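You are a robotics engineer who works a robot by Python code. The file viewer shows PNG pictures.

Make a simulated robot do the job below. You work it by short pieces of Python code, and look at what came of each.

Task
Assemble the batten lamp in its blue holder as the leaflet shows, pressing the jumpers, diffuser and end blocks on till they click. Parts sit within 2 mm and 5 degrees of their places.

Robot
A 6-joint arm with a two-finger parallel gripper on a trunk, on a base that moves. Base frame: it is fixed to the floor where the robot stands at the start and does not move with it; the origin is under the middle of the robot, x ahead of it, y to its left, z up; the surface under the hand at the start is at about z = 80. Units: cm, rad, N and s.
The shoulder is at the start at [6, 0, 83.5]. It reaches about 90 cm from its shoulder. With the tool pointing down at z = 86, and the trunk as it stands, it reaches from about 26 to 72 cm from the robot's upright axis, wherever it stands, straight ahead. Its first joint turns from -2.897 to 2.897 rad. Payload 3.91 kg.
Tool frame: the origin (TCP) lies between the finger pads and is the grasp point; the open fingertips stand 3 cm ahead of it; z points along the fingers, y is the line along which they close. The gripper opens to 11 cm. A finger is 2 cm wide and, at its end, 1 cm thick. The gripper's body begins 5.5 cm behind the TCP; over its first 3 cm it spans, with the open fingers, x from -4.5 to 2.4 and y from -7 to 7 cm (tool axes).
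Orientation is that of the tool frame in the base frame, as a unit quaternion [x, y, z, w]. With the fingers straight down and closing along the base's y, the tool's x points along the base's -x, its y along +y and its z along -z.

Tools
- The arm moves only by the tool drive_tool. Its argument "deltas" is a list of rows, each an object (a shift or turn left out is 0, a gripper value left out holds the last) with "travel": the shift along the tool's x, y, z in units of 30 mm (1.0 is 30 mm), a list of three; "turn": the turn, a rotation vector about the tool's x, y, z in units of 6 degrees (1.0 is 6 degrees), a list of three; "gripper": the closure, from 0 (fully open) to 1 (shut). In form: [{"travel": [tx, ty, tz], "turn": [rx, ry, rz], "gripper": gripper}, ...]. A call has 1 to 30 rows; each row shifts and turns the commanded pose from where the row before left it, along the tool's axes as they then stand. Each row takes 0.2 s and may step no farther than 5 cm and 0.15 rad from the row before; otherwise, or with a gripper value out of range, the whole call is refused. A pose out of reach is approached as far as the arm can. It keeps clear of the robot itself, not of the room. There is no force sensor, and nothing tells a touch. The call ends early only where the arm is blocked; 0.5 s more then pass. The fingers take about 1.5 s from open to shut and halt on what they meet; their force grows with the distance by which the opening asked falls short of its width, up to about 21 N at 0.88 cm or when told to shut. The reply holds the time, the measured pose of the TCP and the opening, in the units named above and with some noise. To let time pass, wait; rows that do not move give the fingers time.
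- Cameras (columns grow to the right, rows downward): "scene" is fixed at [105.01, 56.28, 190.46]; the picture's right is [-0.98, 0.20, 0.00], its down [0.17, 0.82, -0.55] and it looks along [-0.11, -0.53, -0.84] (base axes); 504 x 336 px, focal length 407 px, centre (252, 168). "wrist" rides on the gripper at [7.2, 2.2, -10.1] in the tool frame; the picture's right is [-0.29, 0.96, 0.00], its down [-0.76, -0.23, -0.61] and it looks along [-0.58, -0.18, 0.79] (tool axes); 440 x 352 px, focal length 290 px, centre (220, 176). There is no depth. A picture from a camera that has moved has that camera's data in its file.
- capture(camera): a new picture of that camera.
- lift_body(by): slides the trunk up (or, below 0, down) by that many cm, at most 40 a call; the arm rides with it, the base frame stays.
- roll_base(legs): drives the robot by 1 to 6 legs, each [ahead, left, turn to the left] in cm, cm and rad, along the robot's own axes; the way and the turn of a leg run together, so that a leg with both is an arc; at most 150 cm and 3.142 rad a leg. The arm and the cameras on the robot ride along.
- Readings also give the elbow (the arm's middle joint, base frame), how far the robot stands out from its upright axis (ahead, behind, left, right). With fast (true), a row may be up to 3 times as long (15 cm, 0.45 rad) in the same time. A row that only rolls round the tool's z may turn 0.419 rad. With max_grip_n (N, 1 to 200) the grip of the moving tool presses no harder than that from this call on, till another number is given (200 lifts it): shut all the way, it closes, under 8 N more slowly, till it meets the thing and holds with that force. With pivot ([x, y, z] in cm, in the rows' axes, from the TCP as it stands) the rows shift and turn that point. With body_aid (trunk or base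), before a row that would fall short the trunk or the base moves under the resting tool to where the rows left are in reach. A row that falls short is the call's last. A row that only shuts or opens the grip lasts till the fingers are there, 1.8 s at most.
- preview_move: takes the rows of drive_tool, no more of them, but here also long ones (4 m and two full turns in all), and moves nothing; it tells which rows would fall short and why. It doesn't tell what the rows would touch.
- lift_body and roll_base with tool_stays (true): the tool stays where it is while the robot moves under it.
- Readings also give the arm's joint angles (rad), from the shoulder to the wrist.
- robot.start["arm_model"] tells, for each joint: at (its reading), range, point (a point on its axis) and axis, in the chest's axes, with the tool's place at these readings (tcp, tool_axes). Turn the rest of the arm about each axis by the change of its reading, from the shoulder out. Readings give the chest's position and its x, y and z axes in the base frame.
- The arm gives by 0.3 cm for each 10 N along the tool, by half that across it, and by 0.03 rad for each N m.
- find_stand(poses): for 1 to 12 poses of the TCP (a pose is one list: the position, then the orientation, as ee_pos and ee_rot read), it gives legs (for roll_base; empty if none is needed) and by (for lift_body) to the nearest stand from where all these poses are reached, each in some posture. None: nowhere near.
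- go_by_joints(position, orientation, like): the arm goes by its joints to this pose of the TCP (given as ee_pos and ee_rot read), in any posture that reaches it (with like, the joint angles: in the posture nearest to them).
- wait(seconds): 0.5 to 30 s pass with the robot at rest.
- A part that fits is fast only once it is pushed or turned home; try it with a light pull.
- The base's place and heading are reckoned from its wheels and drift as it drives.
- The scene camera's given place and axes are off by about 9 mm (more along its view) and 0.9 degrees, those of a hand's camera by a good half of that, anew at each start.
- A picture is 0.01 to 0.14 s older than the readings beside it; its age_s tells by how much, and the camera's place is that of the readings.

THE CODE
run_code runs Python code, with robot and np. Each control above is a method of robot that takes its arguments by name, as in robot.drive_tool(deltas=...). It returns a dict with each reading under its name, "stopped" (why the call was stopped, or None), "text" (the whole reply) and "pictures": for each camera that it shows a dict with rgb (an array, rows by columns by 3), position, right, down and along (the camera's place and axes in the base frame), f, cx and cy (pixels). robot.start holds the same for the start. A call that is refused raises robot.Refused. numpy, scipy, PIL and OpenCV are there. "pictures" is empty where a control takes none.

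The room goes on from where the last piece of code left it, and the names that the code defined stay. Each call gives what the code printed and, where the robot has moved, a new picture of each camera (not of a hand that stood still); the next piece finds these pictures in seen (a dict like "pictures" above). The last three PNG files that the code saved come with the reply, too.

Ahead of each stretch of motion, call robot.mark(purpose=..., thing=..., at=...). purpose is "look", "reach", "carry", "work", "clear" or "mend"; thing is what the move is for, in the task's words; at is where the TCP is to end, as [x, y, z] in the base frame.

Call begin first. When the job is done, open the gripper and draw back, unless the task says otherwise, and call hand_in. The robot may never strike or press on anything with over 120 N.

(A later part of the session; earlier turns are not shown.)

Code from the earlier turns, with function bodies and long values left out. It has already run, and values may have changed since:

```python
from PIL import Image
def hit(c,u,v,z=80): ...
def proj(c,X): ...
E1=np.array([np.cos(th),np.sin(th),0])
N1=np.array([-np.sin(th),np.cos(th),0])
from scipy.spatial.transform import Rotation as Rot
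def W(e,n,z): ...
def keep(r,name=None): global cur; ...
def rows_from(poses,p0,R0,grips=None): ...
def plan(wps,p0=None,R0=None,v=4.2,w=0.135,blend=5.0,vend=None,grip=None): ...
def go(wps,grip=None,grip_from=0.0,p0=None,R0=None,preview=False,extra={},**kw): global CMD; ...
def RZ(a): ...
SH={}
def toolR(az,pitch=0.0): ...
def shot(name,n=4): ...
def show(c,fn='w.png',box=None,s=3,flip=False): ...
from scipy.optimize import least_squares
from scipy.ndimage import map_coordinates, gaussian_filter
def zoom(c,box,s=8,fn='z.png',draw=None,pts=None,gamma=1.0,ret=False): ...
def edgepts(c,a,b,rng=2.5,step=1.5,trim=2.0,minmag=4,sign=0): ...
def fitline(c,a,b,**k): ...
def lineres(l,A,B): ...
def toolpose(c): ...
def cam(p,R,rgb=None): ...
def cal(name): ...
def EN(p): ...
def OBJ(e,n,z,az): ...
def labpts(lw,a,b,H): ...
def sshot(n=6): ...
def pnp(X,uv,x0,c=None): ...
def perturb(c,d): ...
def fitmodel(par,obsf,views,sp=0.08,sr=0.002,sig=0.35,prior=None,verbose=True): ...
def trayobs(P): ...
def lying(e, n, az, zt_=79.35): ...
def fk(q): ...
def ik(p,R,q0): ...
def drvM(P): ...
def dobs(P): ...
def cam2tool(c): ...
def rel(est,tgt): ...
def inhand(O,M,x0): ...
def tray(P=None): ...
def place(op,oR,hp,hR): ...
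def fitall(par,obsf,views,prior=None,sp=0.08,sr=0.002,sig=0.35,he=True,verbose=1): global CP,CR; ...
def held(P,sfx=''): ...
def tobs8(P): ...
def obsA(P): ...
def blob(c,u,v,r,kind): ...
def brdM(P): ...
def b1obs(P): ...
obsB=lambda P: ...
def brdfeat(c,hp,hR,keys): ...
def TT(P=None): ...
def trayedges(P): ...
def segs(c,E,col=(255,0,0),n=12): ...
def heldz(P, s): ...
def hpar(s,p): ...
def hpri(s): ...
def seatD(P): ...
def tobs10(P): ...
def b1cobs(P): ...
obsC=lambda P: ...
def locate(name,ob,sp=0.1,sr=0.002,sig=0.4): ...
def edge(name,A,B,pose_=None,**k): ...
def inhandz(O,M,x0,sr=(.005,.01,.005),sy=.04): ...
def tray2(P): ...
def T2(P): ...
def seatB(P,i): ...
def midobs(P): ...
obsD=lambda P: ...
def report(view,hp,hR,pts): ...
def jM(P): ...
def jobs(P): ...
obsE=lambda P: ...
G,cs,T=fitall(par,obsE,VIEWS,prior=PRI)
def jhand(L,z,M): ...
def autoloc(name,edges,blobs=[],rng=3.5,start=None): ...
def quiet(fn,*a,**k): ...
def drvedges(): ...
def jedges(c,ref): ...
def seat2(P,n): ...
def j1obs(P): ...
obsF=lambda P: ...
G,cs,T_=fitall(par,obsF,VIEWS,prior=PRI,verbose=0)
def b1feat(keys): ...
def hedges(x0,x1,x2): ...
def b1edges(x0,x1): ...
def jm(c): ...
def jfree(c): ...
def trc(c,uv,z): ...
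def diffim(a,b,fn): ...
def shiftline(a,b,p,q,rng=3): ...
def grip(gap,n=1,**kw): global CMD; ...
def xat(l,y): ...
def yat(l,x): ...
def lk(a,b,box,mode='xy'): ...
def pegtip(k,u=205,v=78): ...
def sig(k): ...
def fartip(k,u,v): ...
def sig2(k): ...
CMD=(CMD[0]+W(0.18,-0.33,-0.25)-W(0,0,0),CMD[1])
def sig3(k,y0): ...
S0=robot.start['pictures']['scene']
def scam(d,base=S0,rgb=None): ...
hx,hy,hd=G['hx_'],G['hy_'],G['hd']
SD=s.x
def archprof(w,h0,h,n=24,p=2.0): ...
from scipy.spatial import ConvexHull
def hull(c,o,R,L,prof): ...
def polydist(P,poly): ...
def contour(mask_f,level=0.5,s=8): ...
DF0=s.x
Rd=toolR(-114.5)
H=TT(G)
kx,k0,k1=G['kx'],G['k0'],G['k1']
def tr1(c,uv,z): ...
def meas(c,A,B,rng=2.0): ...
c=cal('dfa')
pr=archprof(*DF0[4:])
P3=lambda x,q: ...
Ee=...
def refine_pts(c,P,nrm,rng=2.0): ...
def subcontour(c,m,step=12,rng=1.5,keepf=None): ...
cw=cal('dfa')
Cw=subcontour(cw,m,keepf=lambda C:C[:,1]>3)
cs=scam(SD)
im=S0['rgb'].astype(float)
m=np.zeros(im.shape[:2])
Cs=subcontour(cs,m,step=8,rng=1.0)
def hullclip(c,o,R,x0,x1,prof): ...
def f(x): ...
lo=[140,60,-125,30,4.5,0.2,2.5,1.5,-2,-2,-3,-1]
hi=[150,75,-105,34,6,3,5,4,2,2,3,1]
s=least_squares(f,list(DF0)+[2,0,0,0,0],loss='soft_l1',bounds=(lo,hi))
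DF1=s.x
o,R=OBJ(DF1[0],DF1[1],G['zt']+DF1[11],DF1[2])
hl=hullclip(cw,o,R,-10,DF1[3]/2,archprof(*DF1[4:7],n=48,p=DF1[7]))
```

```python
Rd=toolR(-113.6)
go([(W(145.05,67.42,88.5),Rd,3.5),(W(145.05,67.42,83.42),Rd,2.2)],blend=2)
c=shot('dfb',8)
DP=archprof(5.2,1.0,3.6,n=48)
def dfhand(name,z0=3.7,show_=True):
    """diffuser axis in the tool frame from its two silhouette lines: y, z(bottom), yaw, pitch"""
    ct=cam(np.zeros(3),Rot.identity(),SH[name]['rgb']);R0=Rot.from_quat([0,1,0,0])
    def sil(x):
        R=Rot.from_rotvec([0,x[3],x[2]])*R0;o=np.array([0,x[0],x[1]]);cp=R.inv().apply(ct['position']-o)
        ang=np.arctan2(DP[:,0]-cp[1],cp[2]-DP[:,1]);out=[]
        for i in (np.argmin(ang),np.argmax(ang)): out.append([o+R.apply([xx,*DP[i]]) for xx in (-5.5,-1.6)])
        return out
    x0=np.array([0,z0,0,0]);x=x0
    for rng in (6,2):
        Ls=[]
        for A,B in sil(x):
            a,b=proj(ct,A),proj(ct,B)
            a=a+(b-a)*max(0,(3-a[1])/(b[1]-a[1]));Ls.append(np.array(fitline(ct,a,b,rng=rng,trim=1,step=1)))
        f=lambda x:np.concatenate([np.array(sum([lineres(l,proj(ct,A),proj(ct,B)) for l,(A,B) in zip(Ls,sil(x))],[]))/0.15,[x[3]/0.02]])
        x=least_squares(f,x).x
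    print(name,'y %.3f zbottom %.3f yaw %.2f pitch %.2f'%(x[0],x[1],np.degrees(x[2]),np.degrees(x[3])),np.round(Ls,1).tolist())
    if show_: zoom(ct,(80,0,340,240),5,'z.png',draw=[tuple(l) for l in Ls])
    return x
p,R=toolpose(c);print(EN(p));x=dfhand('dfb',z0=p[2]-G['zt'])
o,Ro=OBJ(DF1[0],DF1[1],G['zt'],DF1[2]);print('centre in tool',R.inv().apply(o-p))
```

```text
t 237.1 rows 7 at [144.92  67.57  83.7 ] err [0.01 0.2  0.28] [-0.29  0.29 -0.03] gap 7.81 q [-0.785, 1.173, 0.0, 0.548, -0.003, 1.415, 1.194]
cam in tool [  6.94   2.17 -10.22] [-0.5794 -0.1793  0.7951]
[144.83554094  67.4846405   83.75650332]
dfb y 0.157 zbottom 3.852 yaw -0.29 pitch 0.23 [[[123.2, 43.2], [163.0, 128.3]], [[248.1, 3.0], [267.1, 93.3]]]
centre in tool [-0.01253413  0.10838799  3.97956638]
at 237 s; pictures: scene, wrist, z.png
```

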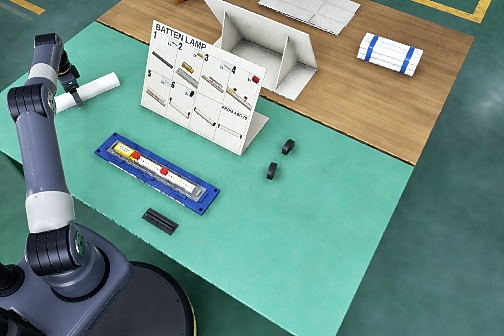

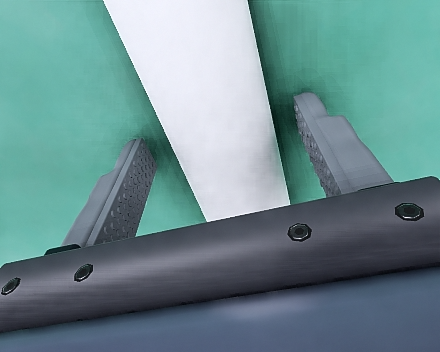

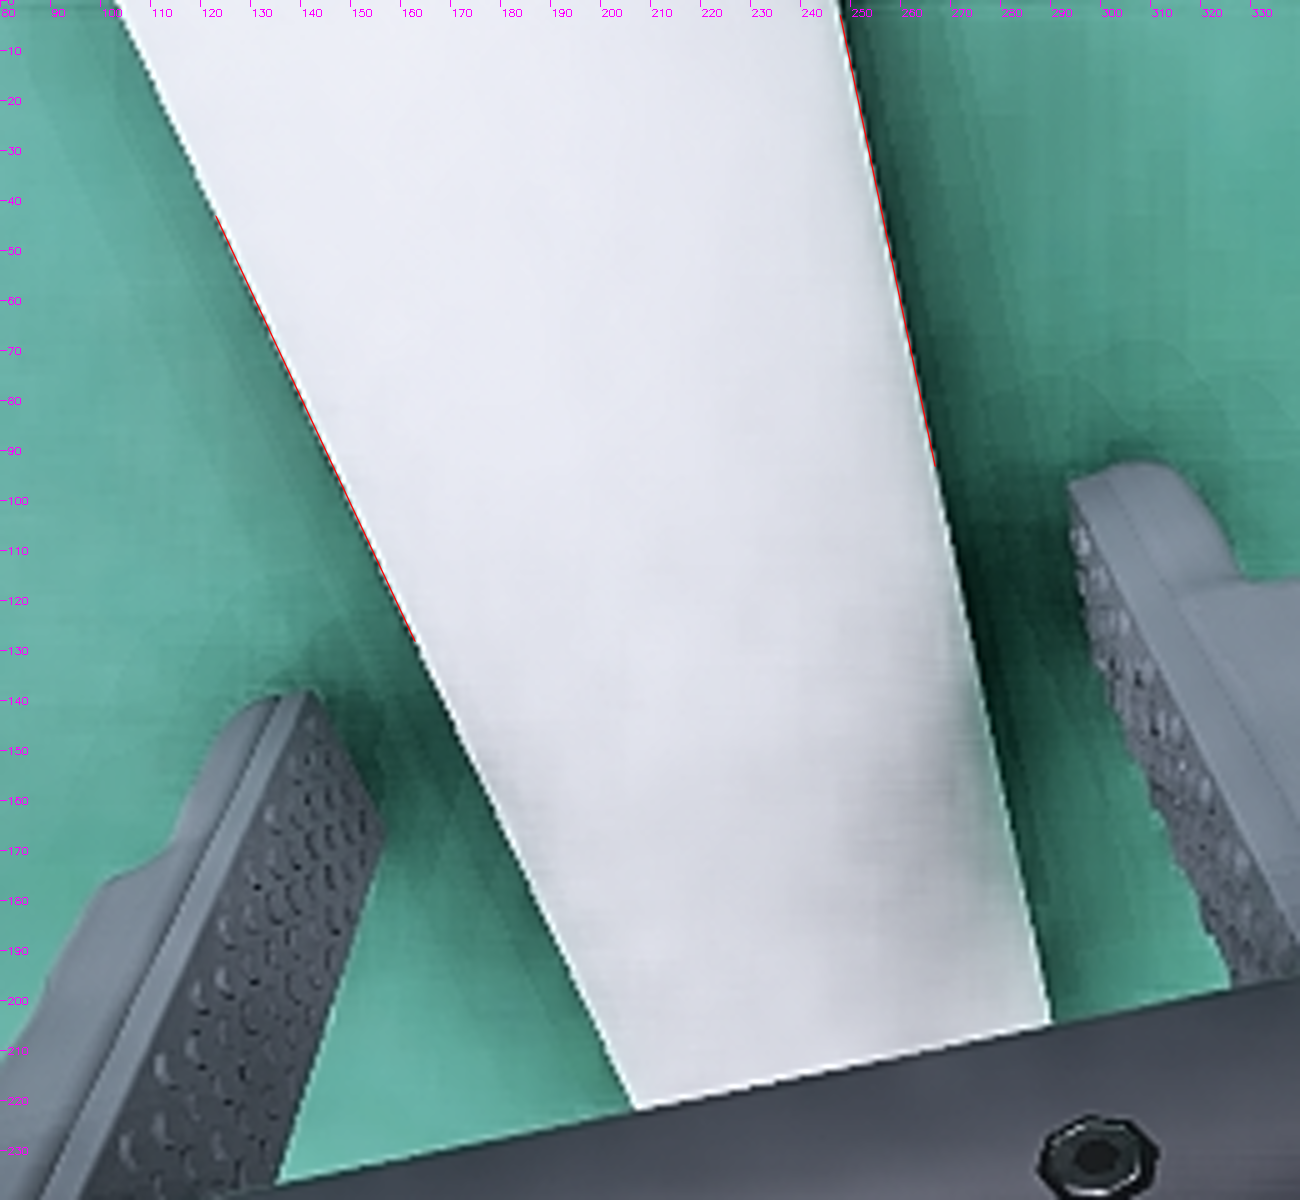

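```python
pc=CMD[0]+Rd.apply([0,0.17,0.24])
go([(pc,Rd,0.5)])
grip(0)
c=shot('dfc',8);p,R=toolpose(c);print(EN(p));x=dfhand('dfc',z0=3.65,show_=False);print('centre in tool',R.inv().apply(o-p))
robot.mark(purpose='carry',thing='diffuser',at=list(W(100.8,77.45,85.2)))
print(robot.preview_move(deltas=rows_from(plan([(pc+[0,0,5],Rd,2.5),(W(136,73,92),toolR(-140)),(W(116,77.5,92),toolR(-180.1)),(W(100.9,77.45,90.5),toolR(-180.1))],*CMD,v=3.6,w=0.1)[0],*CMD))['text'])
```

```text
t 238.0 rows 2 at [144.94  67.46  83.64] err [-0.12  0.26  0.46] [-0.29  0.29 -0.03] gap 7.81 q [-0.785, 1.183, 0.0, 0.532, -0.003, 1.421, 1.194]
gap 5.17 [145.    67.44  83.65] None
cam in tool [  7.1    2.38 -10.09] [-0.5823 -0.1785  0.7931]
[145.04363309  67.36208482  83.65232494]
dfc y -0.033 zbottom 3.665 yaw -0.30 pitch 0.50 [[[117.6, 46.8], [159.3, 132.8]], [[243.1, 3.0], [263.1, 94.6]]]
centre in tool [ 0.02353831 -0.14326462  3.87426702]
every row is in reach
at 239 s; pictures: scene, wrist
```

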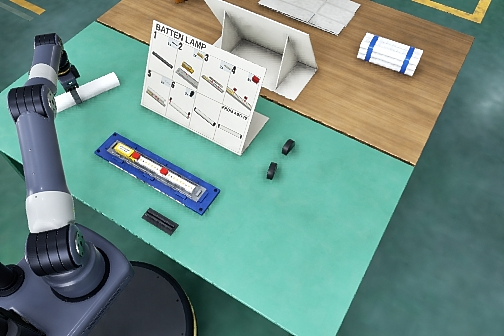

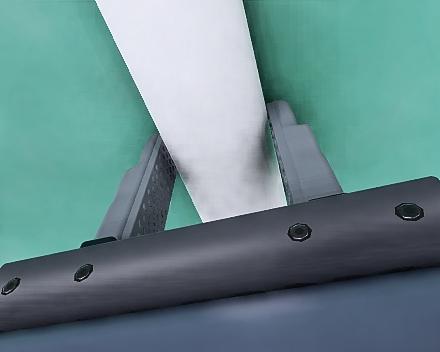

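```python
go([(pc+np.array([0,0,3.5])+(W(-0.6,0.6,0)-W(0,0,0)),Rd,1.6)])
c=shot('dfd',6);x=dfhand('dfd',z0=3.65,show_=False)
if abs(x[1]-3.665)<0.12 and cur['finger_gap']>5.0:
    Rp=toolR(-180.15)
    go([(W(138,72.5,91.5),toolR(-135)),(W(118,77.5,92),Rp),(W(100.95,77.45,89.0),Rp,3.0)],v=3.6,w=0.1)
    c=shot('dfe',8);x=dfhand('dfe',z0=3.65)
    S=sshot(16);zoom(S,(85,115,230,220),10,'s.png')
```

```text
t 240.4 rows 4 at [144.4   68.11  87.04] err [-0.04  0.26  0.36] [-0.52  0.25 -0.26] gap 5.17 q [-0.785, 1.114, 0.0, 0.565, -0.005, 1.454, 1.196]
cam in tool [  6.94   2.15 -10.09] [-0.5817 -0.1777  0.7937]
dfd y -0.031 zbottom 3.670 yaw -0.31 pitch 0.55 [[[117.6, 46.8], [159.3, 132.8]], [[243.1, 3.0], [263.2, 94.6]]]
t 245.4 rows 19 at [100.7   77.51  89.16] err [-0.15  0.22  0.16] [-0.6   0.36 -0.09] gap 5.17 q [-0.054, 0.358, 0.0, 1.792, 0.003, 0.981, 1.616]
cam in tool [  7.27   2.26 -10.24] [-0.58   -0.1761  0.7954]
dfe y -0.028 zbottom 3.657 yaw -0.33 pitch 0.47 [[[117.6, 46.8], [159.3, 132.9]], [[243.1, 3.0], [263.2, 94.6]]]
at 245 s; pictures: scene, wrist, z.png, s.png
```

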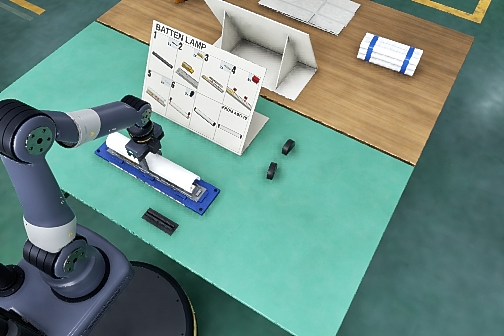

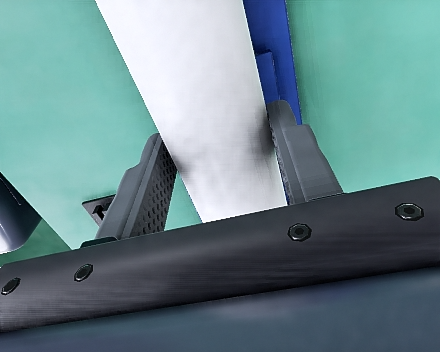

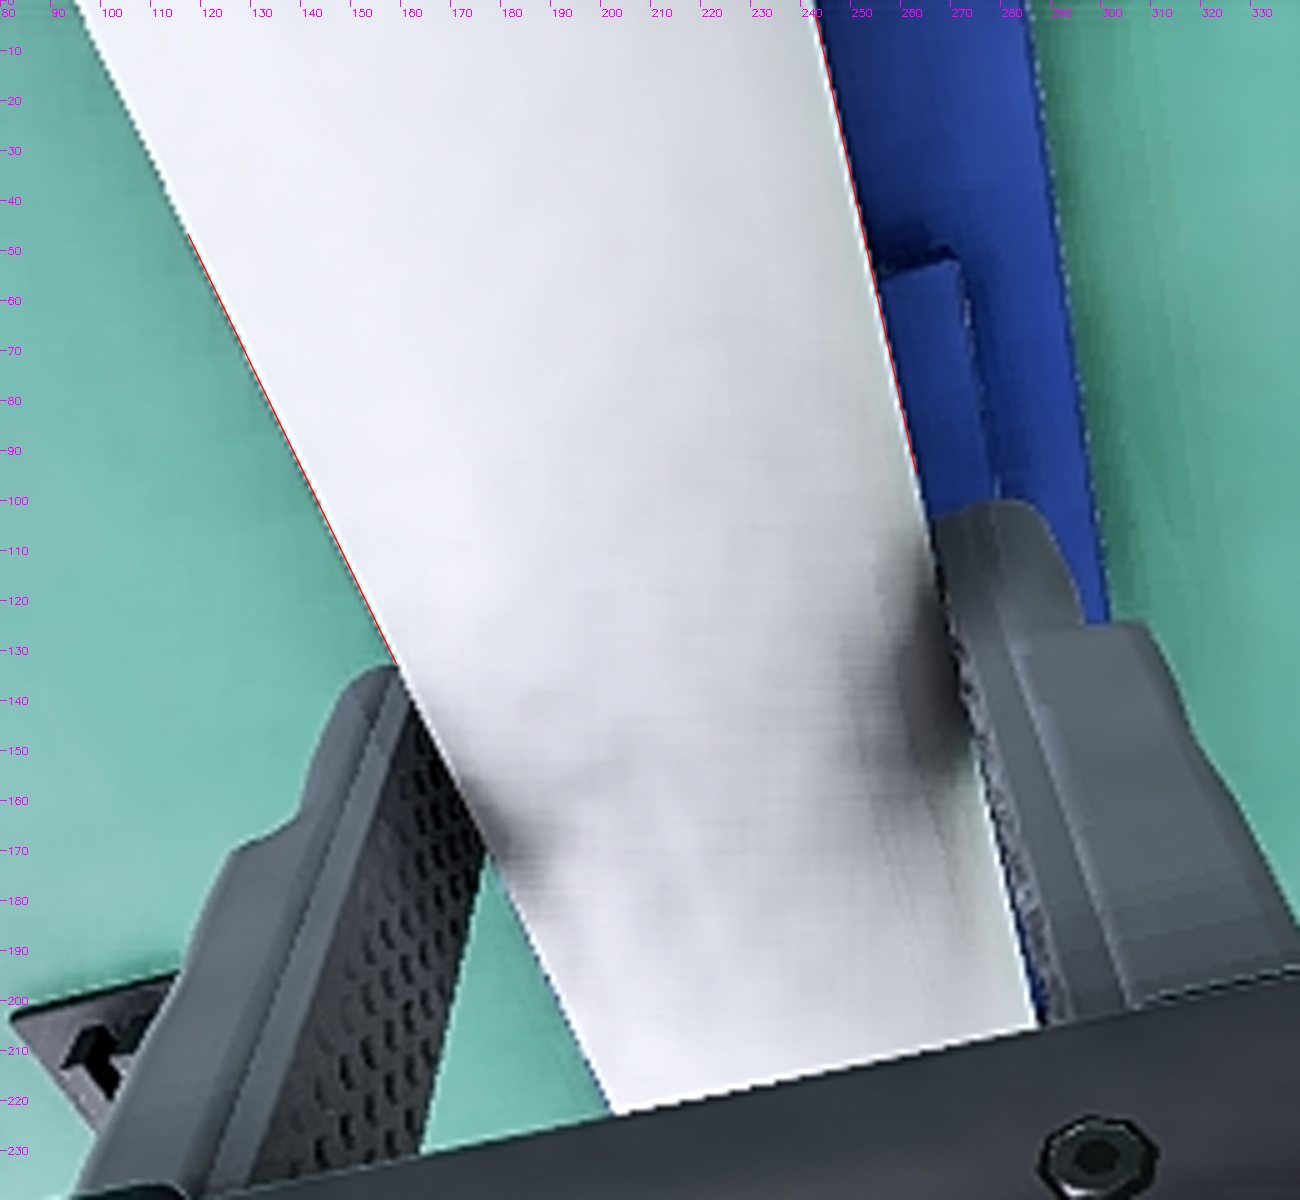

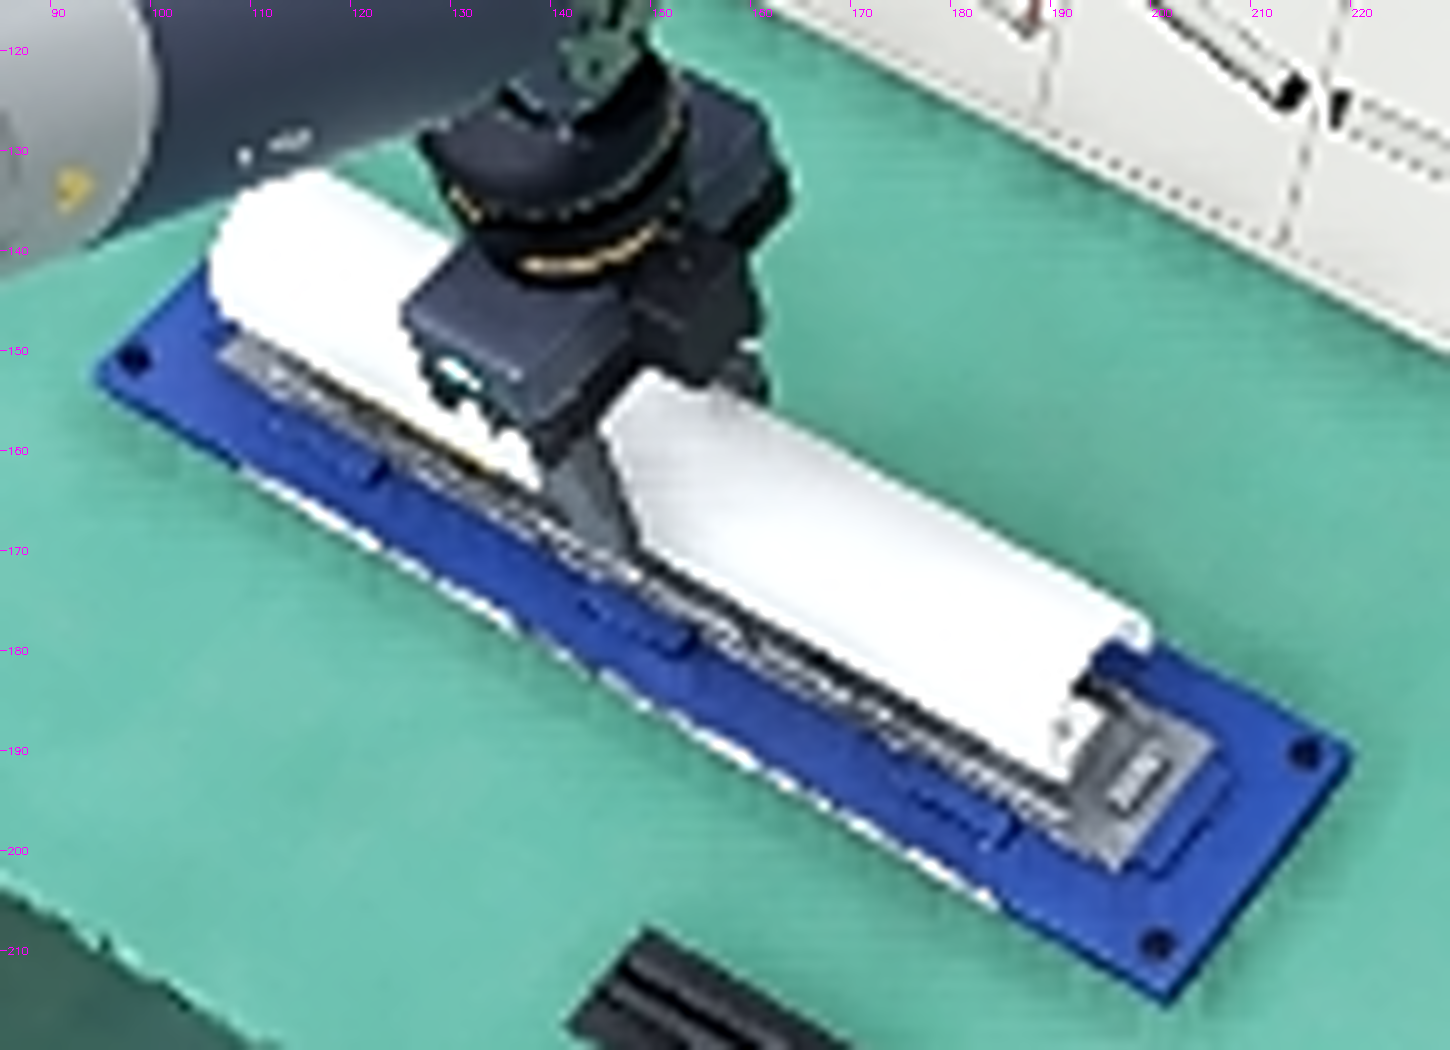

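```python
def dfhand2(name):
    ct=cam(np.zeros(3),Rot.identity(),SH[name]['rgb']);R0=Rot.from_quat([0,1,0,0])
    segsL=[((96,3),(157,128)),((181,178),(201,219))];segsR=[((243.1,3),(263.5,96)),((277,160),(286,202))]
    PL=np.concatenate([edgepts(ct,*fitline(ct,*s_,rng=3,trim=1,step=1),rng=1.25,trim=1,step=1) for s_ in segsL[:1]])
    PR=np.concatenate([edgepts(ct,*fitline(ct,*s_,rng=3,trim=1,step=1),rng=1.25,trim=1,step=1) for s_ in segsR[:1]])
    def f(x):
        R=Rot.from_rotvec([0,x[3],x[2]])*R0;o=np.array([0,x[0],x[1]]);cp=R.inv().apply(ct['position']-o)
        ang=np.arctan2(DP[:,0]-cp[1],cp[2]-DP[:,1]);out=[]
        for i,P in ((np.argmin(ang),PL),(np.argmax(ang),PR)):
            A,B=[proj(ct,o+R.apply([xx,*DP[i]])) for xx in (-5.5,-1.6)];d=B-A;n=np.array([-d[1],d[0]])/np.linalg.norm(d);out.append((P-A)@n)
        return np.concatenate(out)
    s=least_squares(f,[0,3.66,0,0],loss='soft_l1',f_scale=.3);x=s.x
    print(name,'y %.3f zbottom %.3f yaw %.2f pitch %.2f rms %.2f'%(x[0],x[1],np.degrees(x[2]),np.degrees(x[3]),np.std(s.fun)))
    return np.array([0,x[0],x[1]]),Rot.from_rotvec([0,x[3],x[2]])*R0
for k in ('dfc','dfd'): dfhand2(k)
hp,hR=dfhand2('dfe')
def locR(name,x0,x1,blk=True):
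    E=[(H(x0,-G['hy_'],-G['hd']),H(x1,-G['hy_'],-G['hd']))]
    if blk: E+=[(H(kx,-k0-.25,0),H(kx,-k1+.15,0)),(H(1.8,-k1,0),H(-0.3,-k1,0))]
    return autoloc(name,E,rng=2.5),E
ps,E=locR('dfe',5,-1.8);print(EN(ps[0]))
PT={'c':np.zeros(3),'far':np.array([16,0,0]),'near':np.array([-16,0,0])}
report('dfe',hp,hR,PT)
# scene check
cs=scam(SD,rgb=S['rgb']);p,R=T['dfe'];od,Rdf=p+R.apply(hp),R*hR
def dfedges(o,R,L=31.9):
    pr=archprof(5.2,1.0,3.6,n=16);P3=lambda x,q:o+R.apply([x,q[0],q[1]])
    return [(P3(x,pr[i]),P3(x,pr[i+1])) for i in range(len(pr)-1) for x in (-L/2,L/2)]+[(P3(-L/2,pr[i]),P3(L/2,pr[i])) for i in (0,len(pr)-1)]
dr=[(proj(cs,a),proj(cs,b)) for a,b in dfedges(od,Rdf)]+segs(cs,trayedges(G)[:4]+trayedges(G)[6:10],(0,255,0),40)
Image.fromarray(np.hstack([zoom(cs,(90,125,135,165),18,ret=True,draw=dr),zoom(cs,(178,168,223,208),18,ret=True,draw=dr)])).save('s.png')
zoom(cam(*ps,SH['dfe']['rgb']),(230,0,320,130),8,'z.png',draw=segs(cam(*ps),E,n=4))
```

```text
dfc y -0.034 zbottom 3.673 yaw -0.28 pitch 0.63 rms 0.10
dfd y -0.033 zbottom 3.675 yaw -0.28 pitch 0.63 rms 0.10
dfe y -0.029 zbottom 3.664 yaw -0.31 pitch 0.59 rms 0.10
shift [-0.    0.07 -0.01] [ 0.01 -0.01  0.04] res [-0.  -0.  -0.2  0.2 -1.   1.4]
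[100.73911515  77.55126632  89.21137155]
c [-0.019  0.111  4.014]
far [-16.018   0.034   3.791]
near [15.979  0.187  4.236]
tilt [-0.63 -0.8   0.27]
at 245 s; pictures: s.png, z.png
```

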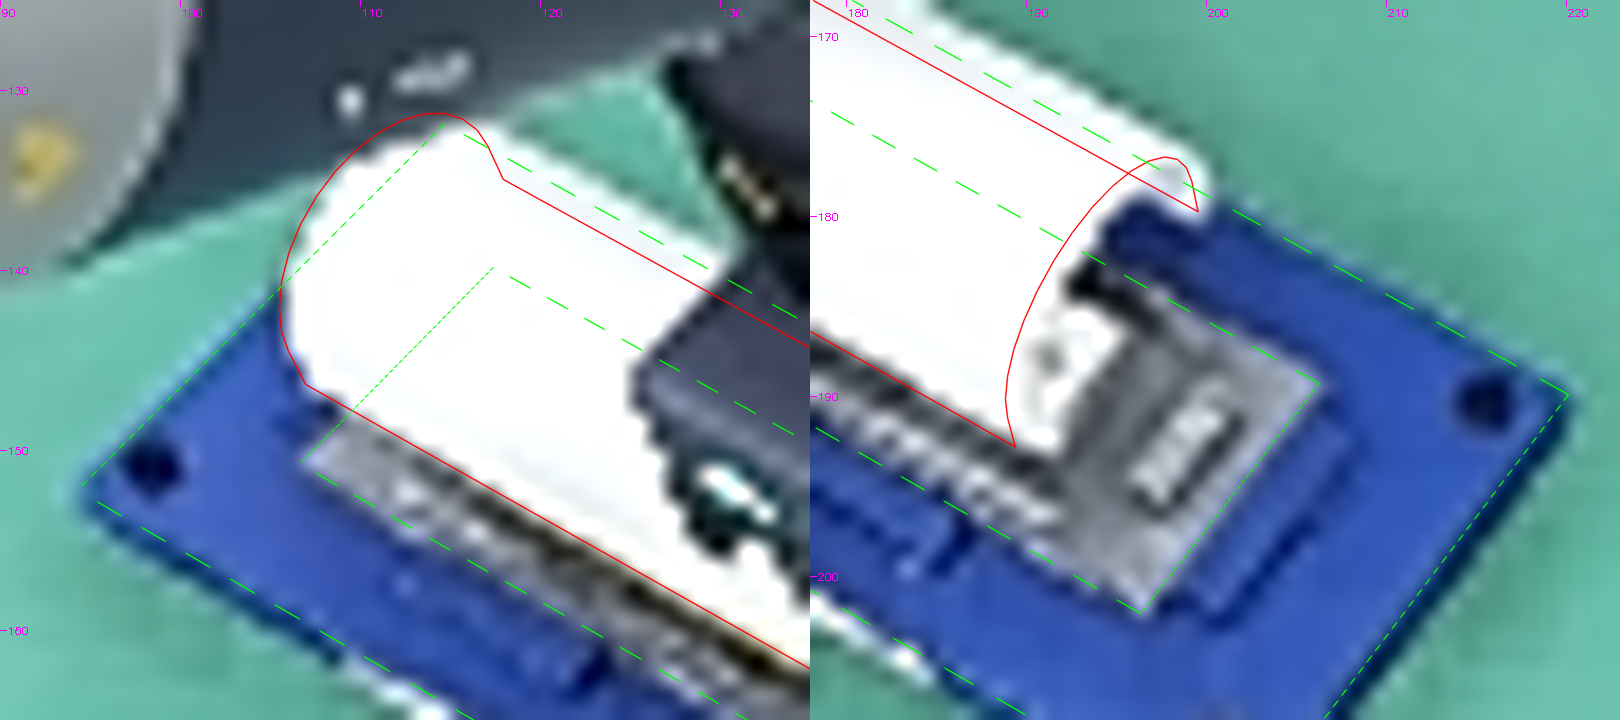

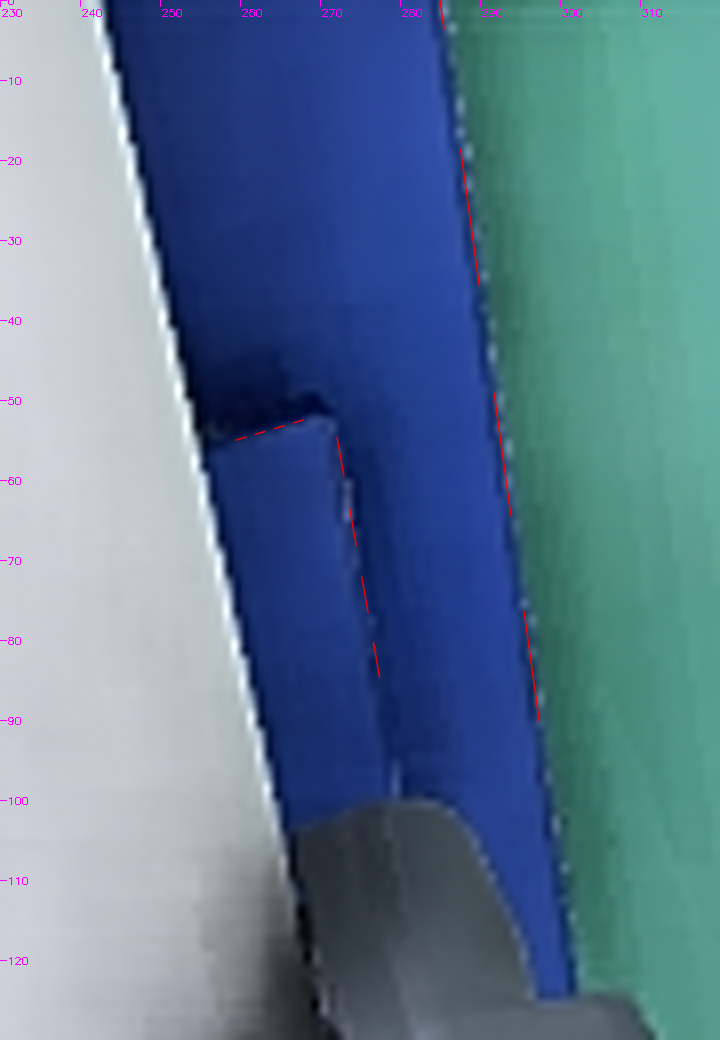

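```python
hR_=Rot.from_rotvec([0,np.radians(0.35),np.radians(-0.30)])*Rot.from_quat([0,1,0,0])
o2,R2=tray2(G)
tgt=place(T2(G)(0,0,0.95),R2*RZ(180),hp,hR_);p,Rq=rel(T['dfe'],tgt);print(EN(p),np.degrees((Rq*CMD[1].inv()).as_rotvec()))
go([(p,Rq,1.5)])
c=shot('dff',8);hp,hR=dfhand2('dff')
ps,E=locR('dff',4.5,-1.0);print(EN(ps[0]));report('dff',hp,hR,PT)
S=sshot(16)
cs=scam(SD,rgb=S['rgb']);p,R=T['dff'];od,Rdf=p+R.apply(hp),R*hR_
dr=[(proj(cs,a),proj(cs,b)) for a,b in dfedges(od,Rdf)]+segs(cs,trayedges(G)[:4]+trayedges(G)[6:10],(0,255,0),40)
Image.fromarray(np.vstack([np.hstack([zoom(cs,(90,128,135,163),18,ret=True,draw=d_),zoom(cs,(178,173,223,208),18,ret=True,draw=d_)]) for d_ in (dr,None)])).save('s.png')
zoom(cam(*ps,SH['dff']['rgb']),(60,0,330,230),5,'z.png',draw=segs(cam(*ps),E,n=4))
```

```text
[101.00426688  77.29877476  85.93628531] [ 0.84005898 -0.03319714 -0.2634109 ]
t 246.4 rows 4 at [100.88  77.47  86.  ] err [0.03 0.21 0.06] [-0.75  0.25 -0.23] gap 5.17 q [-0.059, 0.428, 0.0, 1.815, -0.003, 0.897, 1.637]
cam in tool [  7.2    2.41 -10.17] [-0.5804 -0.1766  0.795 ]
dff y -0.032 zbottom 3.658 yaw -0.30 pitch 0.57 rms 0.11
shift [ 0.01 -0.01  0.03] [-0.02  0.01 -0.04] res [ 0.3  0.1  1.1 -1.  -0.2 -0.3]
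[100.89956119  77.36959033  86.06797741]
c [ 0.118 -0.033  0.876]
far [-15.881   0.038   0.764]
near [16.117 -0.103  0.987]
tilt [-0.08 -0.4  -0.25]
at 246 s; pictures: scene, wrist, s.png, z.png
```

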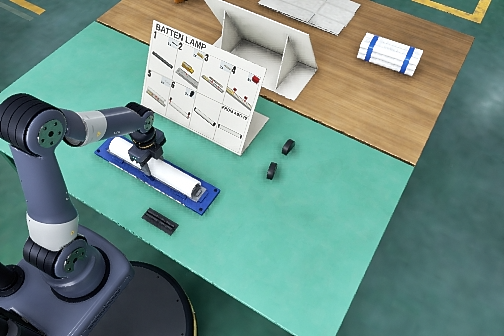

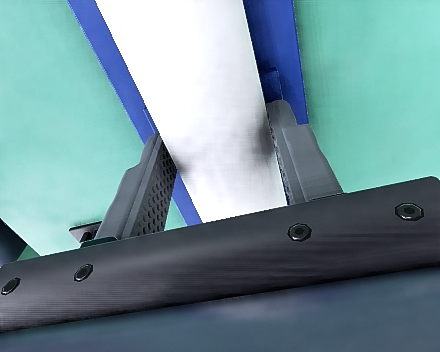

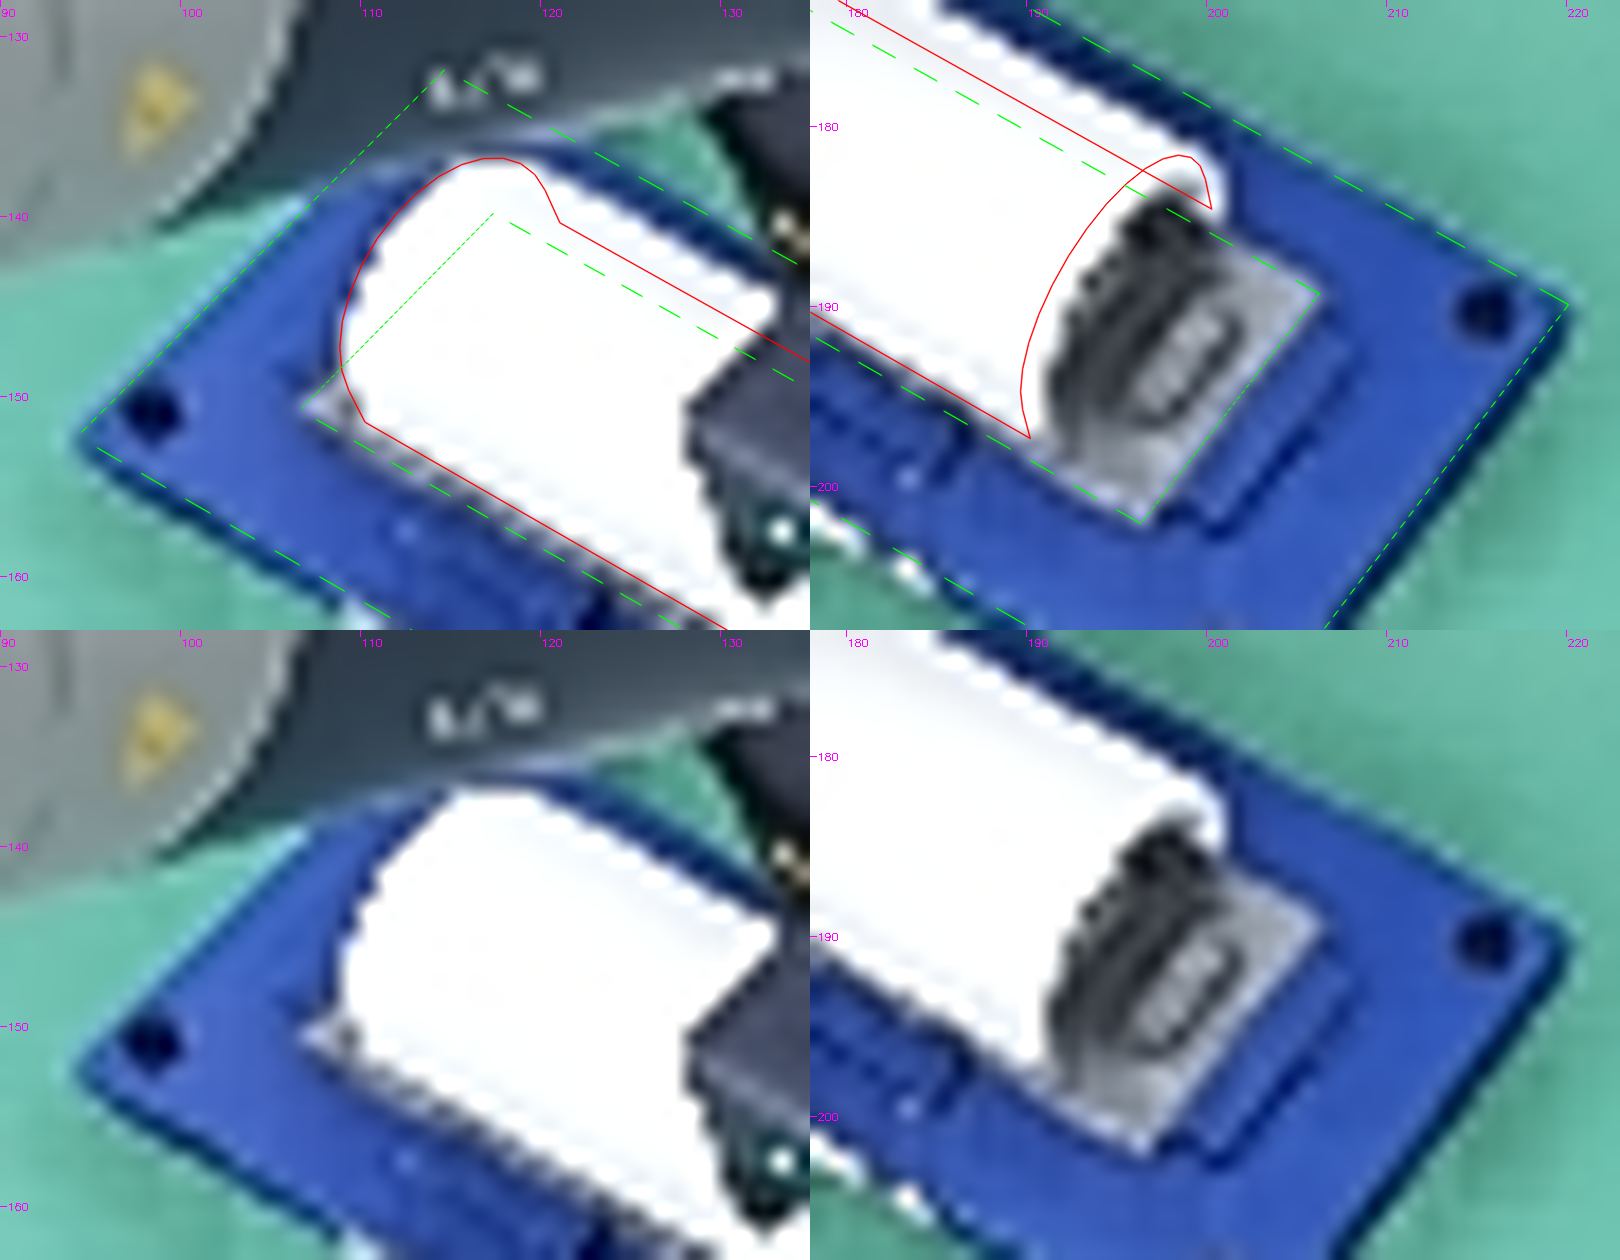

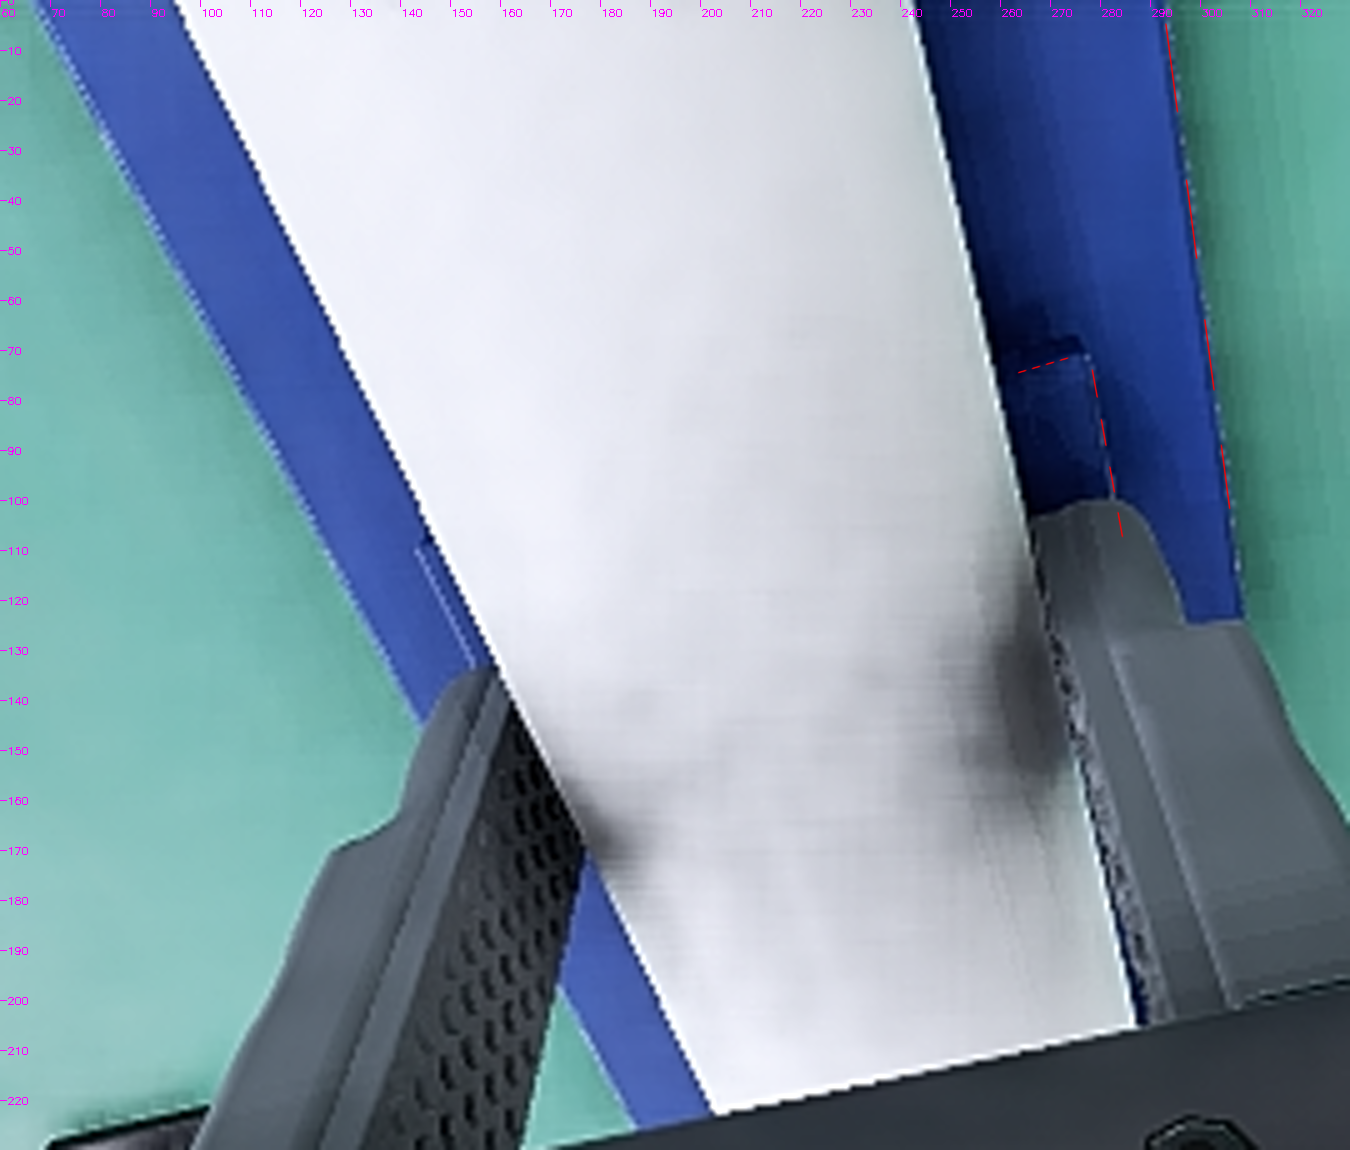

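```python
def locB(name,blk=True):
    E=[(H(5.5,-G['hy_'],-G['hd']),H(-1.0,-G['hy_'],-G['hd'])),(H(6.5,G['hy_'],-G['hd']),H(-0.3,G['hy_'],-G['hd'])),(H(-4.5,G['hy_'],-G['hd']),H(-7,G['hy_'],-G['hd']))]
    if blk: E+=[(H(kx,-k0-.4,0),H(kx,-k1+.1,0))]
    return autoloc(name,E,rng=2.5),E
ps,E=locB('dff');print(EN(ps[0]));report('dff',hp,hR,PT)
# scene: local holder registration + diffuser ends
def scenefit(S,od,Rdf):
    cs=scam(SD,rgb=S['rgb']);P3=lambda x,q,o=od,R=Rdf:o+R.apply([x,q[0],q[1]])
    out=archprof(5.2,1.0,3.6,n=40);inn=archprof(4.8,1.0,3.4,n=40)
    res={}
    for nm,x,pr,idx in (('near',-15.95,out,range(4,24)),('far inner',15.95,inn,range(3,22)),('far outer',15.95,out,[36,37,38,39,40])):
        ds=[]
        for i in idx:
            if P3(0,pr[2])@N1<P3(0,pr[-3])@N1: i=len(pr)-1-i
            q=proj(cs,P3(x,pr[i]));t=proj(cs,P3(x,pr[min(i+1,len(pr)-1)]))-proj(cs,P3(x,pr[max(i-1,0)]));t/=np.linalg.norm(t);n=np.array([t[1],-t[0]])
            e=refine_pts(cs,[q],[n],1.5)
            g=(proj(cs,P3(x,pr[i])+0.1*E1)-q)@n/0.1
            if len(e): ds.append(((e[0]-q)@n)/g)
        res[nm]=(round(float(np.median(ds)),3),round(float(np.std(ds)),2))
    for nm,A,B in (('tray -x end',T2(G)(-18,2.2,0),T2(G)(-18,-2.2,0)),('holder +x end',H(hx,4.3,-hd),H(hx,0,-hd)),('holder -x end bottom',H(-hx,4.3,-1.757),H(-hx,-4.3,-1.757))):
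        l=fitline(cs,proj(cs,A),proj(cs,B),rng=1.2,trim=1,step=1);m=np.mean(l,0);z=A[2];res[nm]=round(float((hit(cs,*m,z)-(A+B)/2)@E1),3)
    print(res)
p,R=T['dff'];scenefit(S,p+R.apply(hp),R*hR_)
```

```text
shift [-0.01 -0.02  0.01] [-0.01 -0.01  0.  ] res [ 0.1 -0.1 -0.1  0.2 -0.   0.   0.1 -0.1]
[100.87159796  77.35397693  86.0443772 ]
c [ 0.09  -0.048  0.852]
far [-1.5909e+01  1.2000e-02  7.3900e-01]
near [16.09  -0.107  0.965]
tilt [-0.07 -0.4  -0.21]
{'near': (-0.099, 0.04), 'far inner': (-0.332, 0.03), 'far outer': (-0.341, 0.16), 'tray -x end': -0.055, 'holder +x end': 0.019, 'holder -x end bottom': -0.012}
at 246 s; pictures: none, as the robot has not moved
```

```python
Rq2=RZ(0.2)*Rot.from_rotvec(N1*np.radians(0.2))*CMD[1]
print(np.degrees(((tray2(G)[1]).inv()*Rq2*CMD[1].inv()*T['dff'][1]*hR*RZ(180)).as_rotvec()))
pq=CMD[0]+(W(0.04,0.07,0)-W(0,0,0));z0=pq[2]
robot.mark(purpose='work',thing='diffuser',at=list(W(100.9,77.42,85.2)))
go([(np.r_[pq[:2],85.7],Rq2,0.3),(np.r_[pq[:2],85.0],Rq2,0.3)],blend=0.05)
c=shot('dfg',8);hp,hR=dfhand2('dfg');ps,E=locB('dfg',False);print(EN(ps[0]));report('dfg',hp,hR,PT)
S=sshot(16);p,R=T['dfg'];scenefit(S,p+R.apply(hp),R*hR)
cs=scam(SD,rgb=S['rgb'])
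Image.fromarray(np.hstack([zoom(cs,(90,128,135,163),18,ret=True),zoom(cs,(178,173,223,208),18,ret=True)])).save('s.png')
```

```text
[-0.06615159 -0.20473735 -0.01320029]
t 247.5 rows 5 at [101.03  77.43  85.48] err [0.03 0.05 0.48] [-0.7   0.27 -0.28] gap 5.17 q [-0.065, 0.44, 0.0, 1.82, -0.01, 0.88, 1.644]
cam in tool [  7.09   2.32 -10.23] [-0.5829 -0.1782  0.7928]
dfg y -0.033 zbottom 3.662 yaw -0.29 pitch 0.62 rms 0.11
shift [-0.   -0.01 -0.07] [-0.    0.   -0.02] res [ 0.  -0.1  0.   0.1  0.1 -0.1]
[100.96830429  77.37709773  85.48152463]
c [ 0.164 -0.019  0.286]
far [-1.5836e+01  1.3000e-02  2.5800e-01]
near [16.164 -0.05   0.313]
tilt [ 0.   -0.1  -0.11]
{'near': (-0.152, 0.07), 'far inner': (-0.33, 0.03), 'far outer': (-0.47, 0.21), 'tray -x end': -0.055, 'holder +x end': 0.02, 'holder -x end bottom': -0.015}
at 248 s; pictures: scene, wrist, s.png
```

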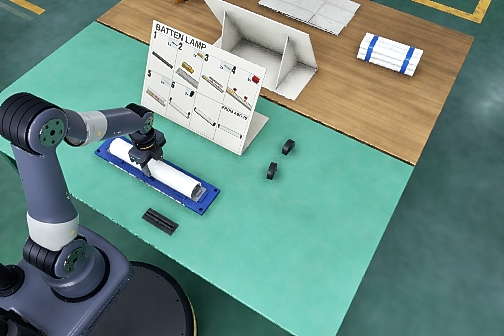

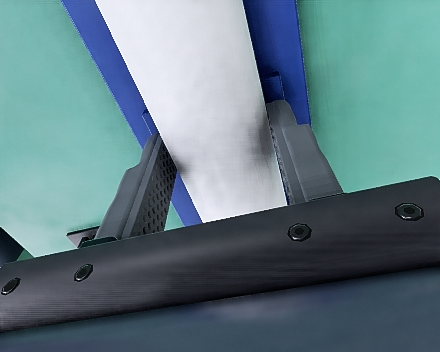

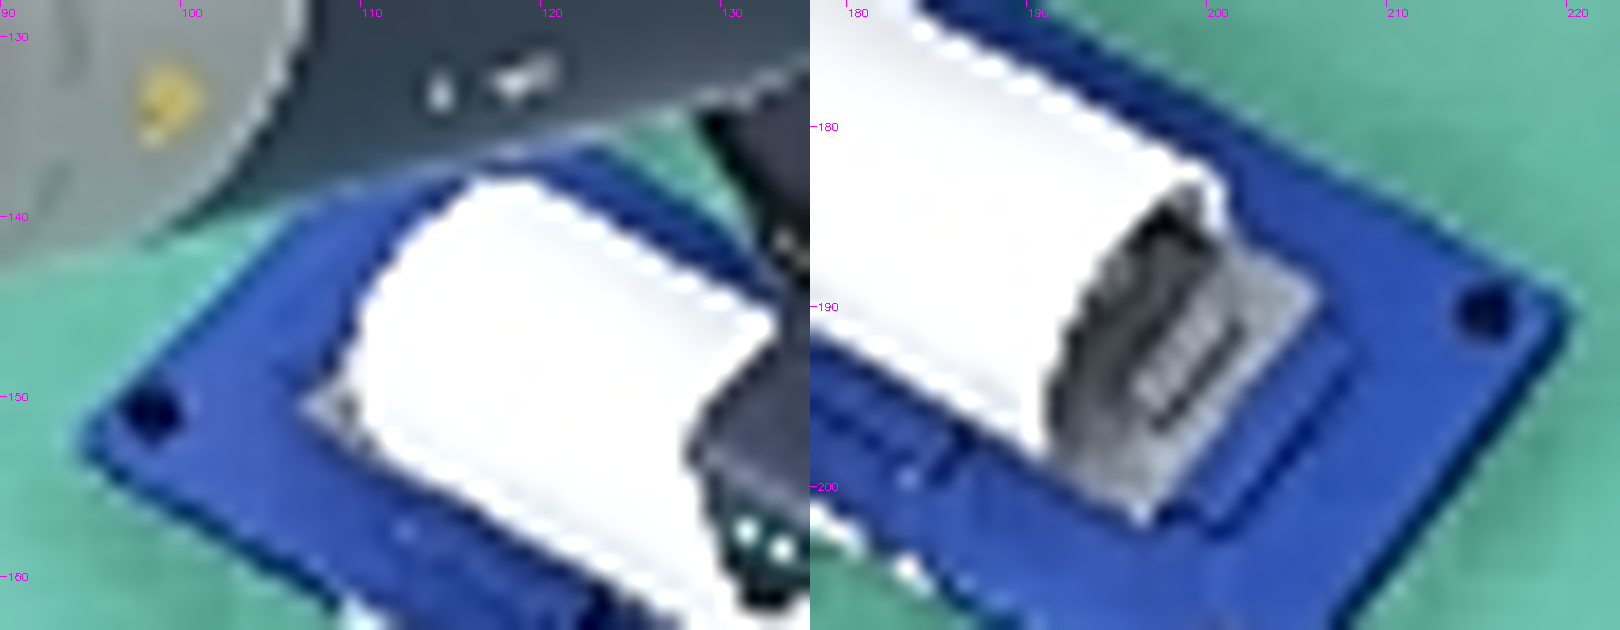

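```python
go([(np.r_[pq[:2],84.5],Rq2,0.25)])
c=shot('dfh',8);hp,hR=dfhand2('dfh');ps,E=locB('dfh',False);print(EN(ps[0]));report('dfh',hp,hR,PT)
S=sshot(16);p,R=T['dfh'];scenefit(S,p+R.apply(hp),R*hR)
cs=scam(SD,rgb=S['rgb'])
Image.fromarray(np.hstack([zoom(cs,(90,128,135,163),18,ret=True),zoom(cs,(178,173,223,208),18,ret=True)])).save('s.png')
```

```text
t 248.4 rows 4 at [100.96  77.3   85.37] err [-0.11  0.    0.87] [-0.59  0.23 -0.38] gap 5.17 q [-0.065, 0.445, 0.0, 1.819, -0.01, 0.88, 1.646]
cam in tool [  7.05   2.17 -10.12] [-0.5826 -0.1769  0.7932]
dfh y -0.039 zbottom 3.633 yaw -0.27 pitch 0.63 rms 0.11
shift [ 0.    0.08 -0.04] [-0.   -0.01 -0.  ] res [ 0.  -0.2 -0.1  0.1  0.1 -0. ]
[100.8855879   77.40036472  85.34672611]
c [0.081 0.017 0.18 ]
far [-15.919   0.066   0.155]
near [16.081 -0.032  0.205]
tilt [ 0.1  -0.09 -0.18]
{'near': (-0.087, 0.02), 'far inner': (-0.264, 0.03), 'far outer': (-0.356, 0.16), 'tray -x end': -0.033, 'holder +x end': 0.019, 'holder -x end bottom': -0.013}
at 248 s; pictures: scene, wrist, s.png
```

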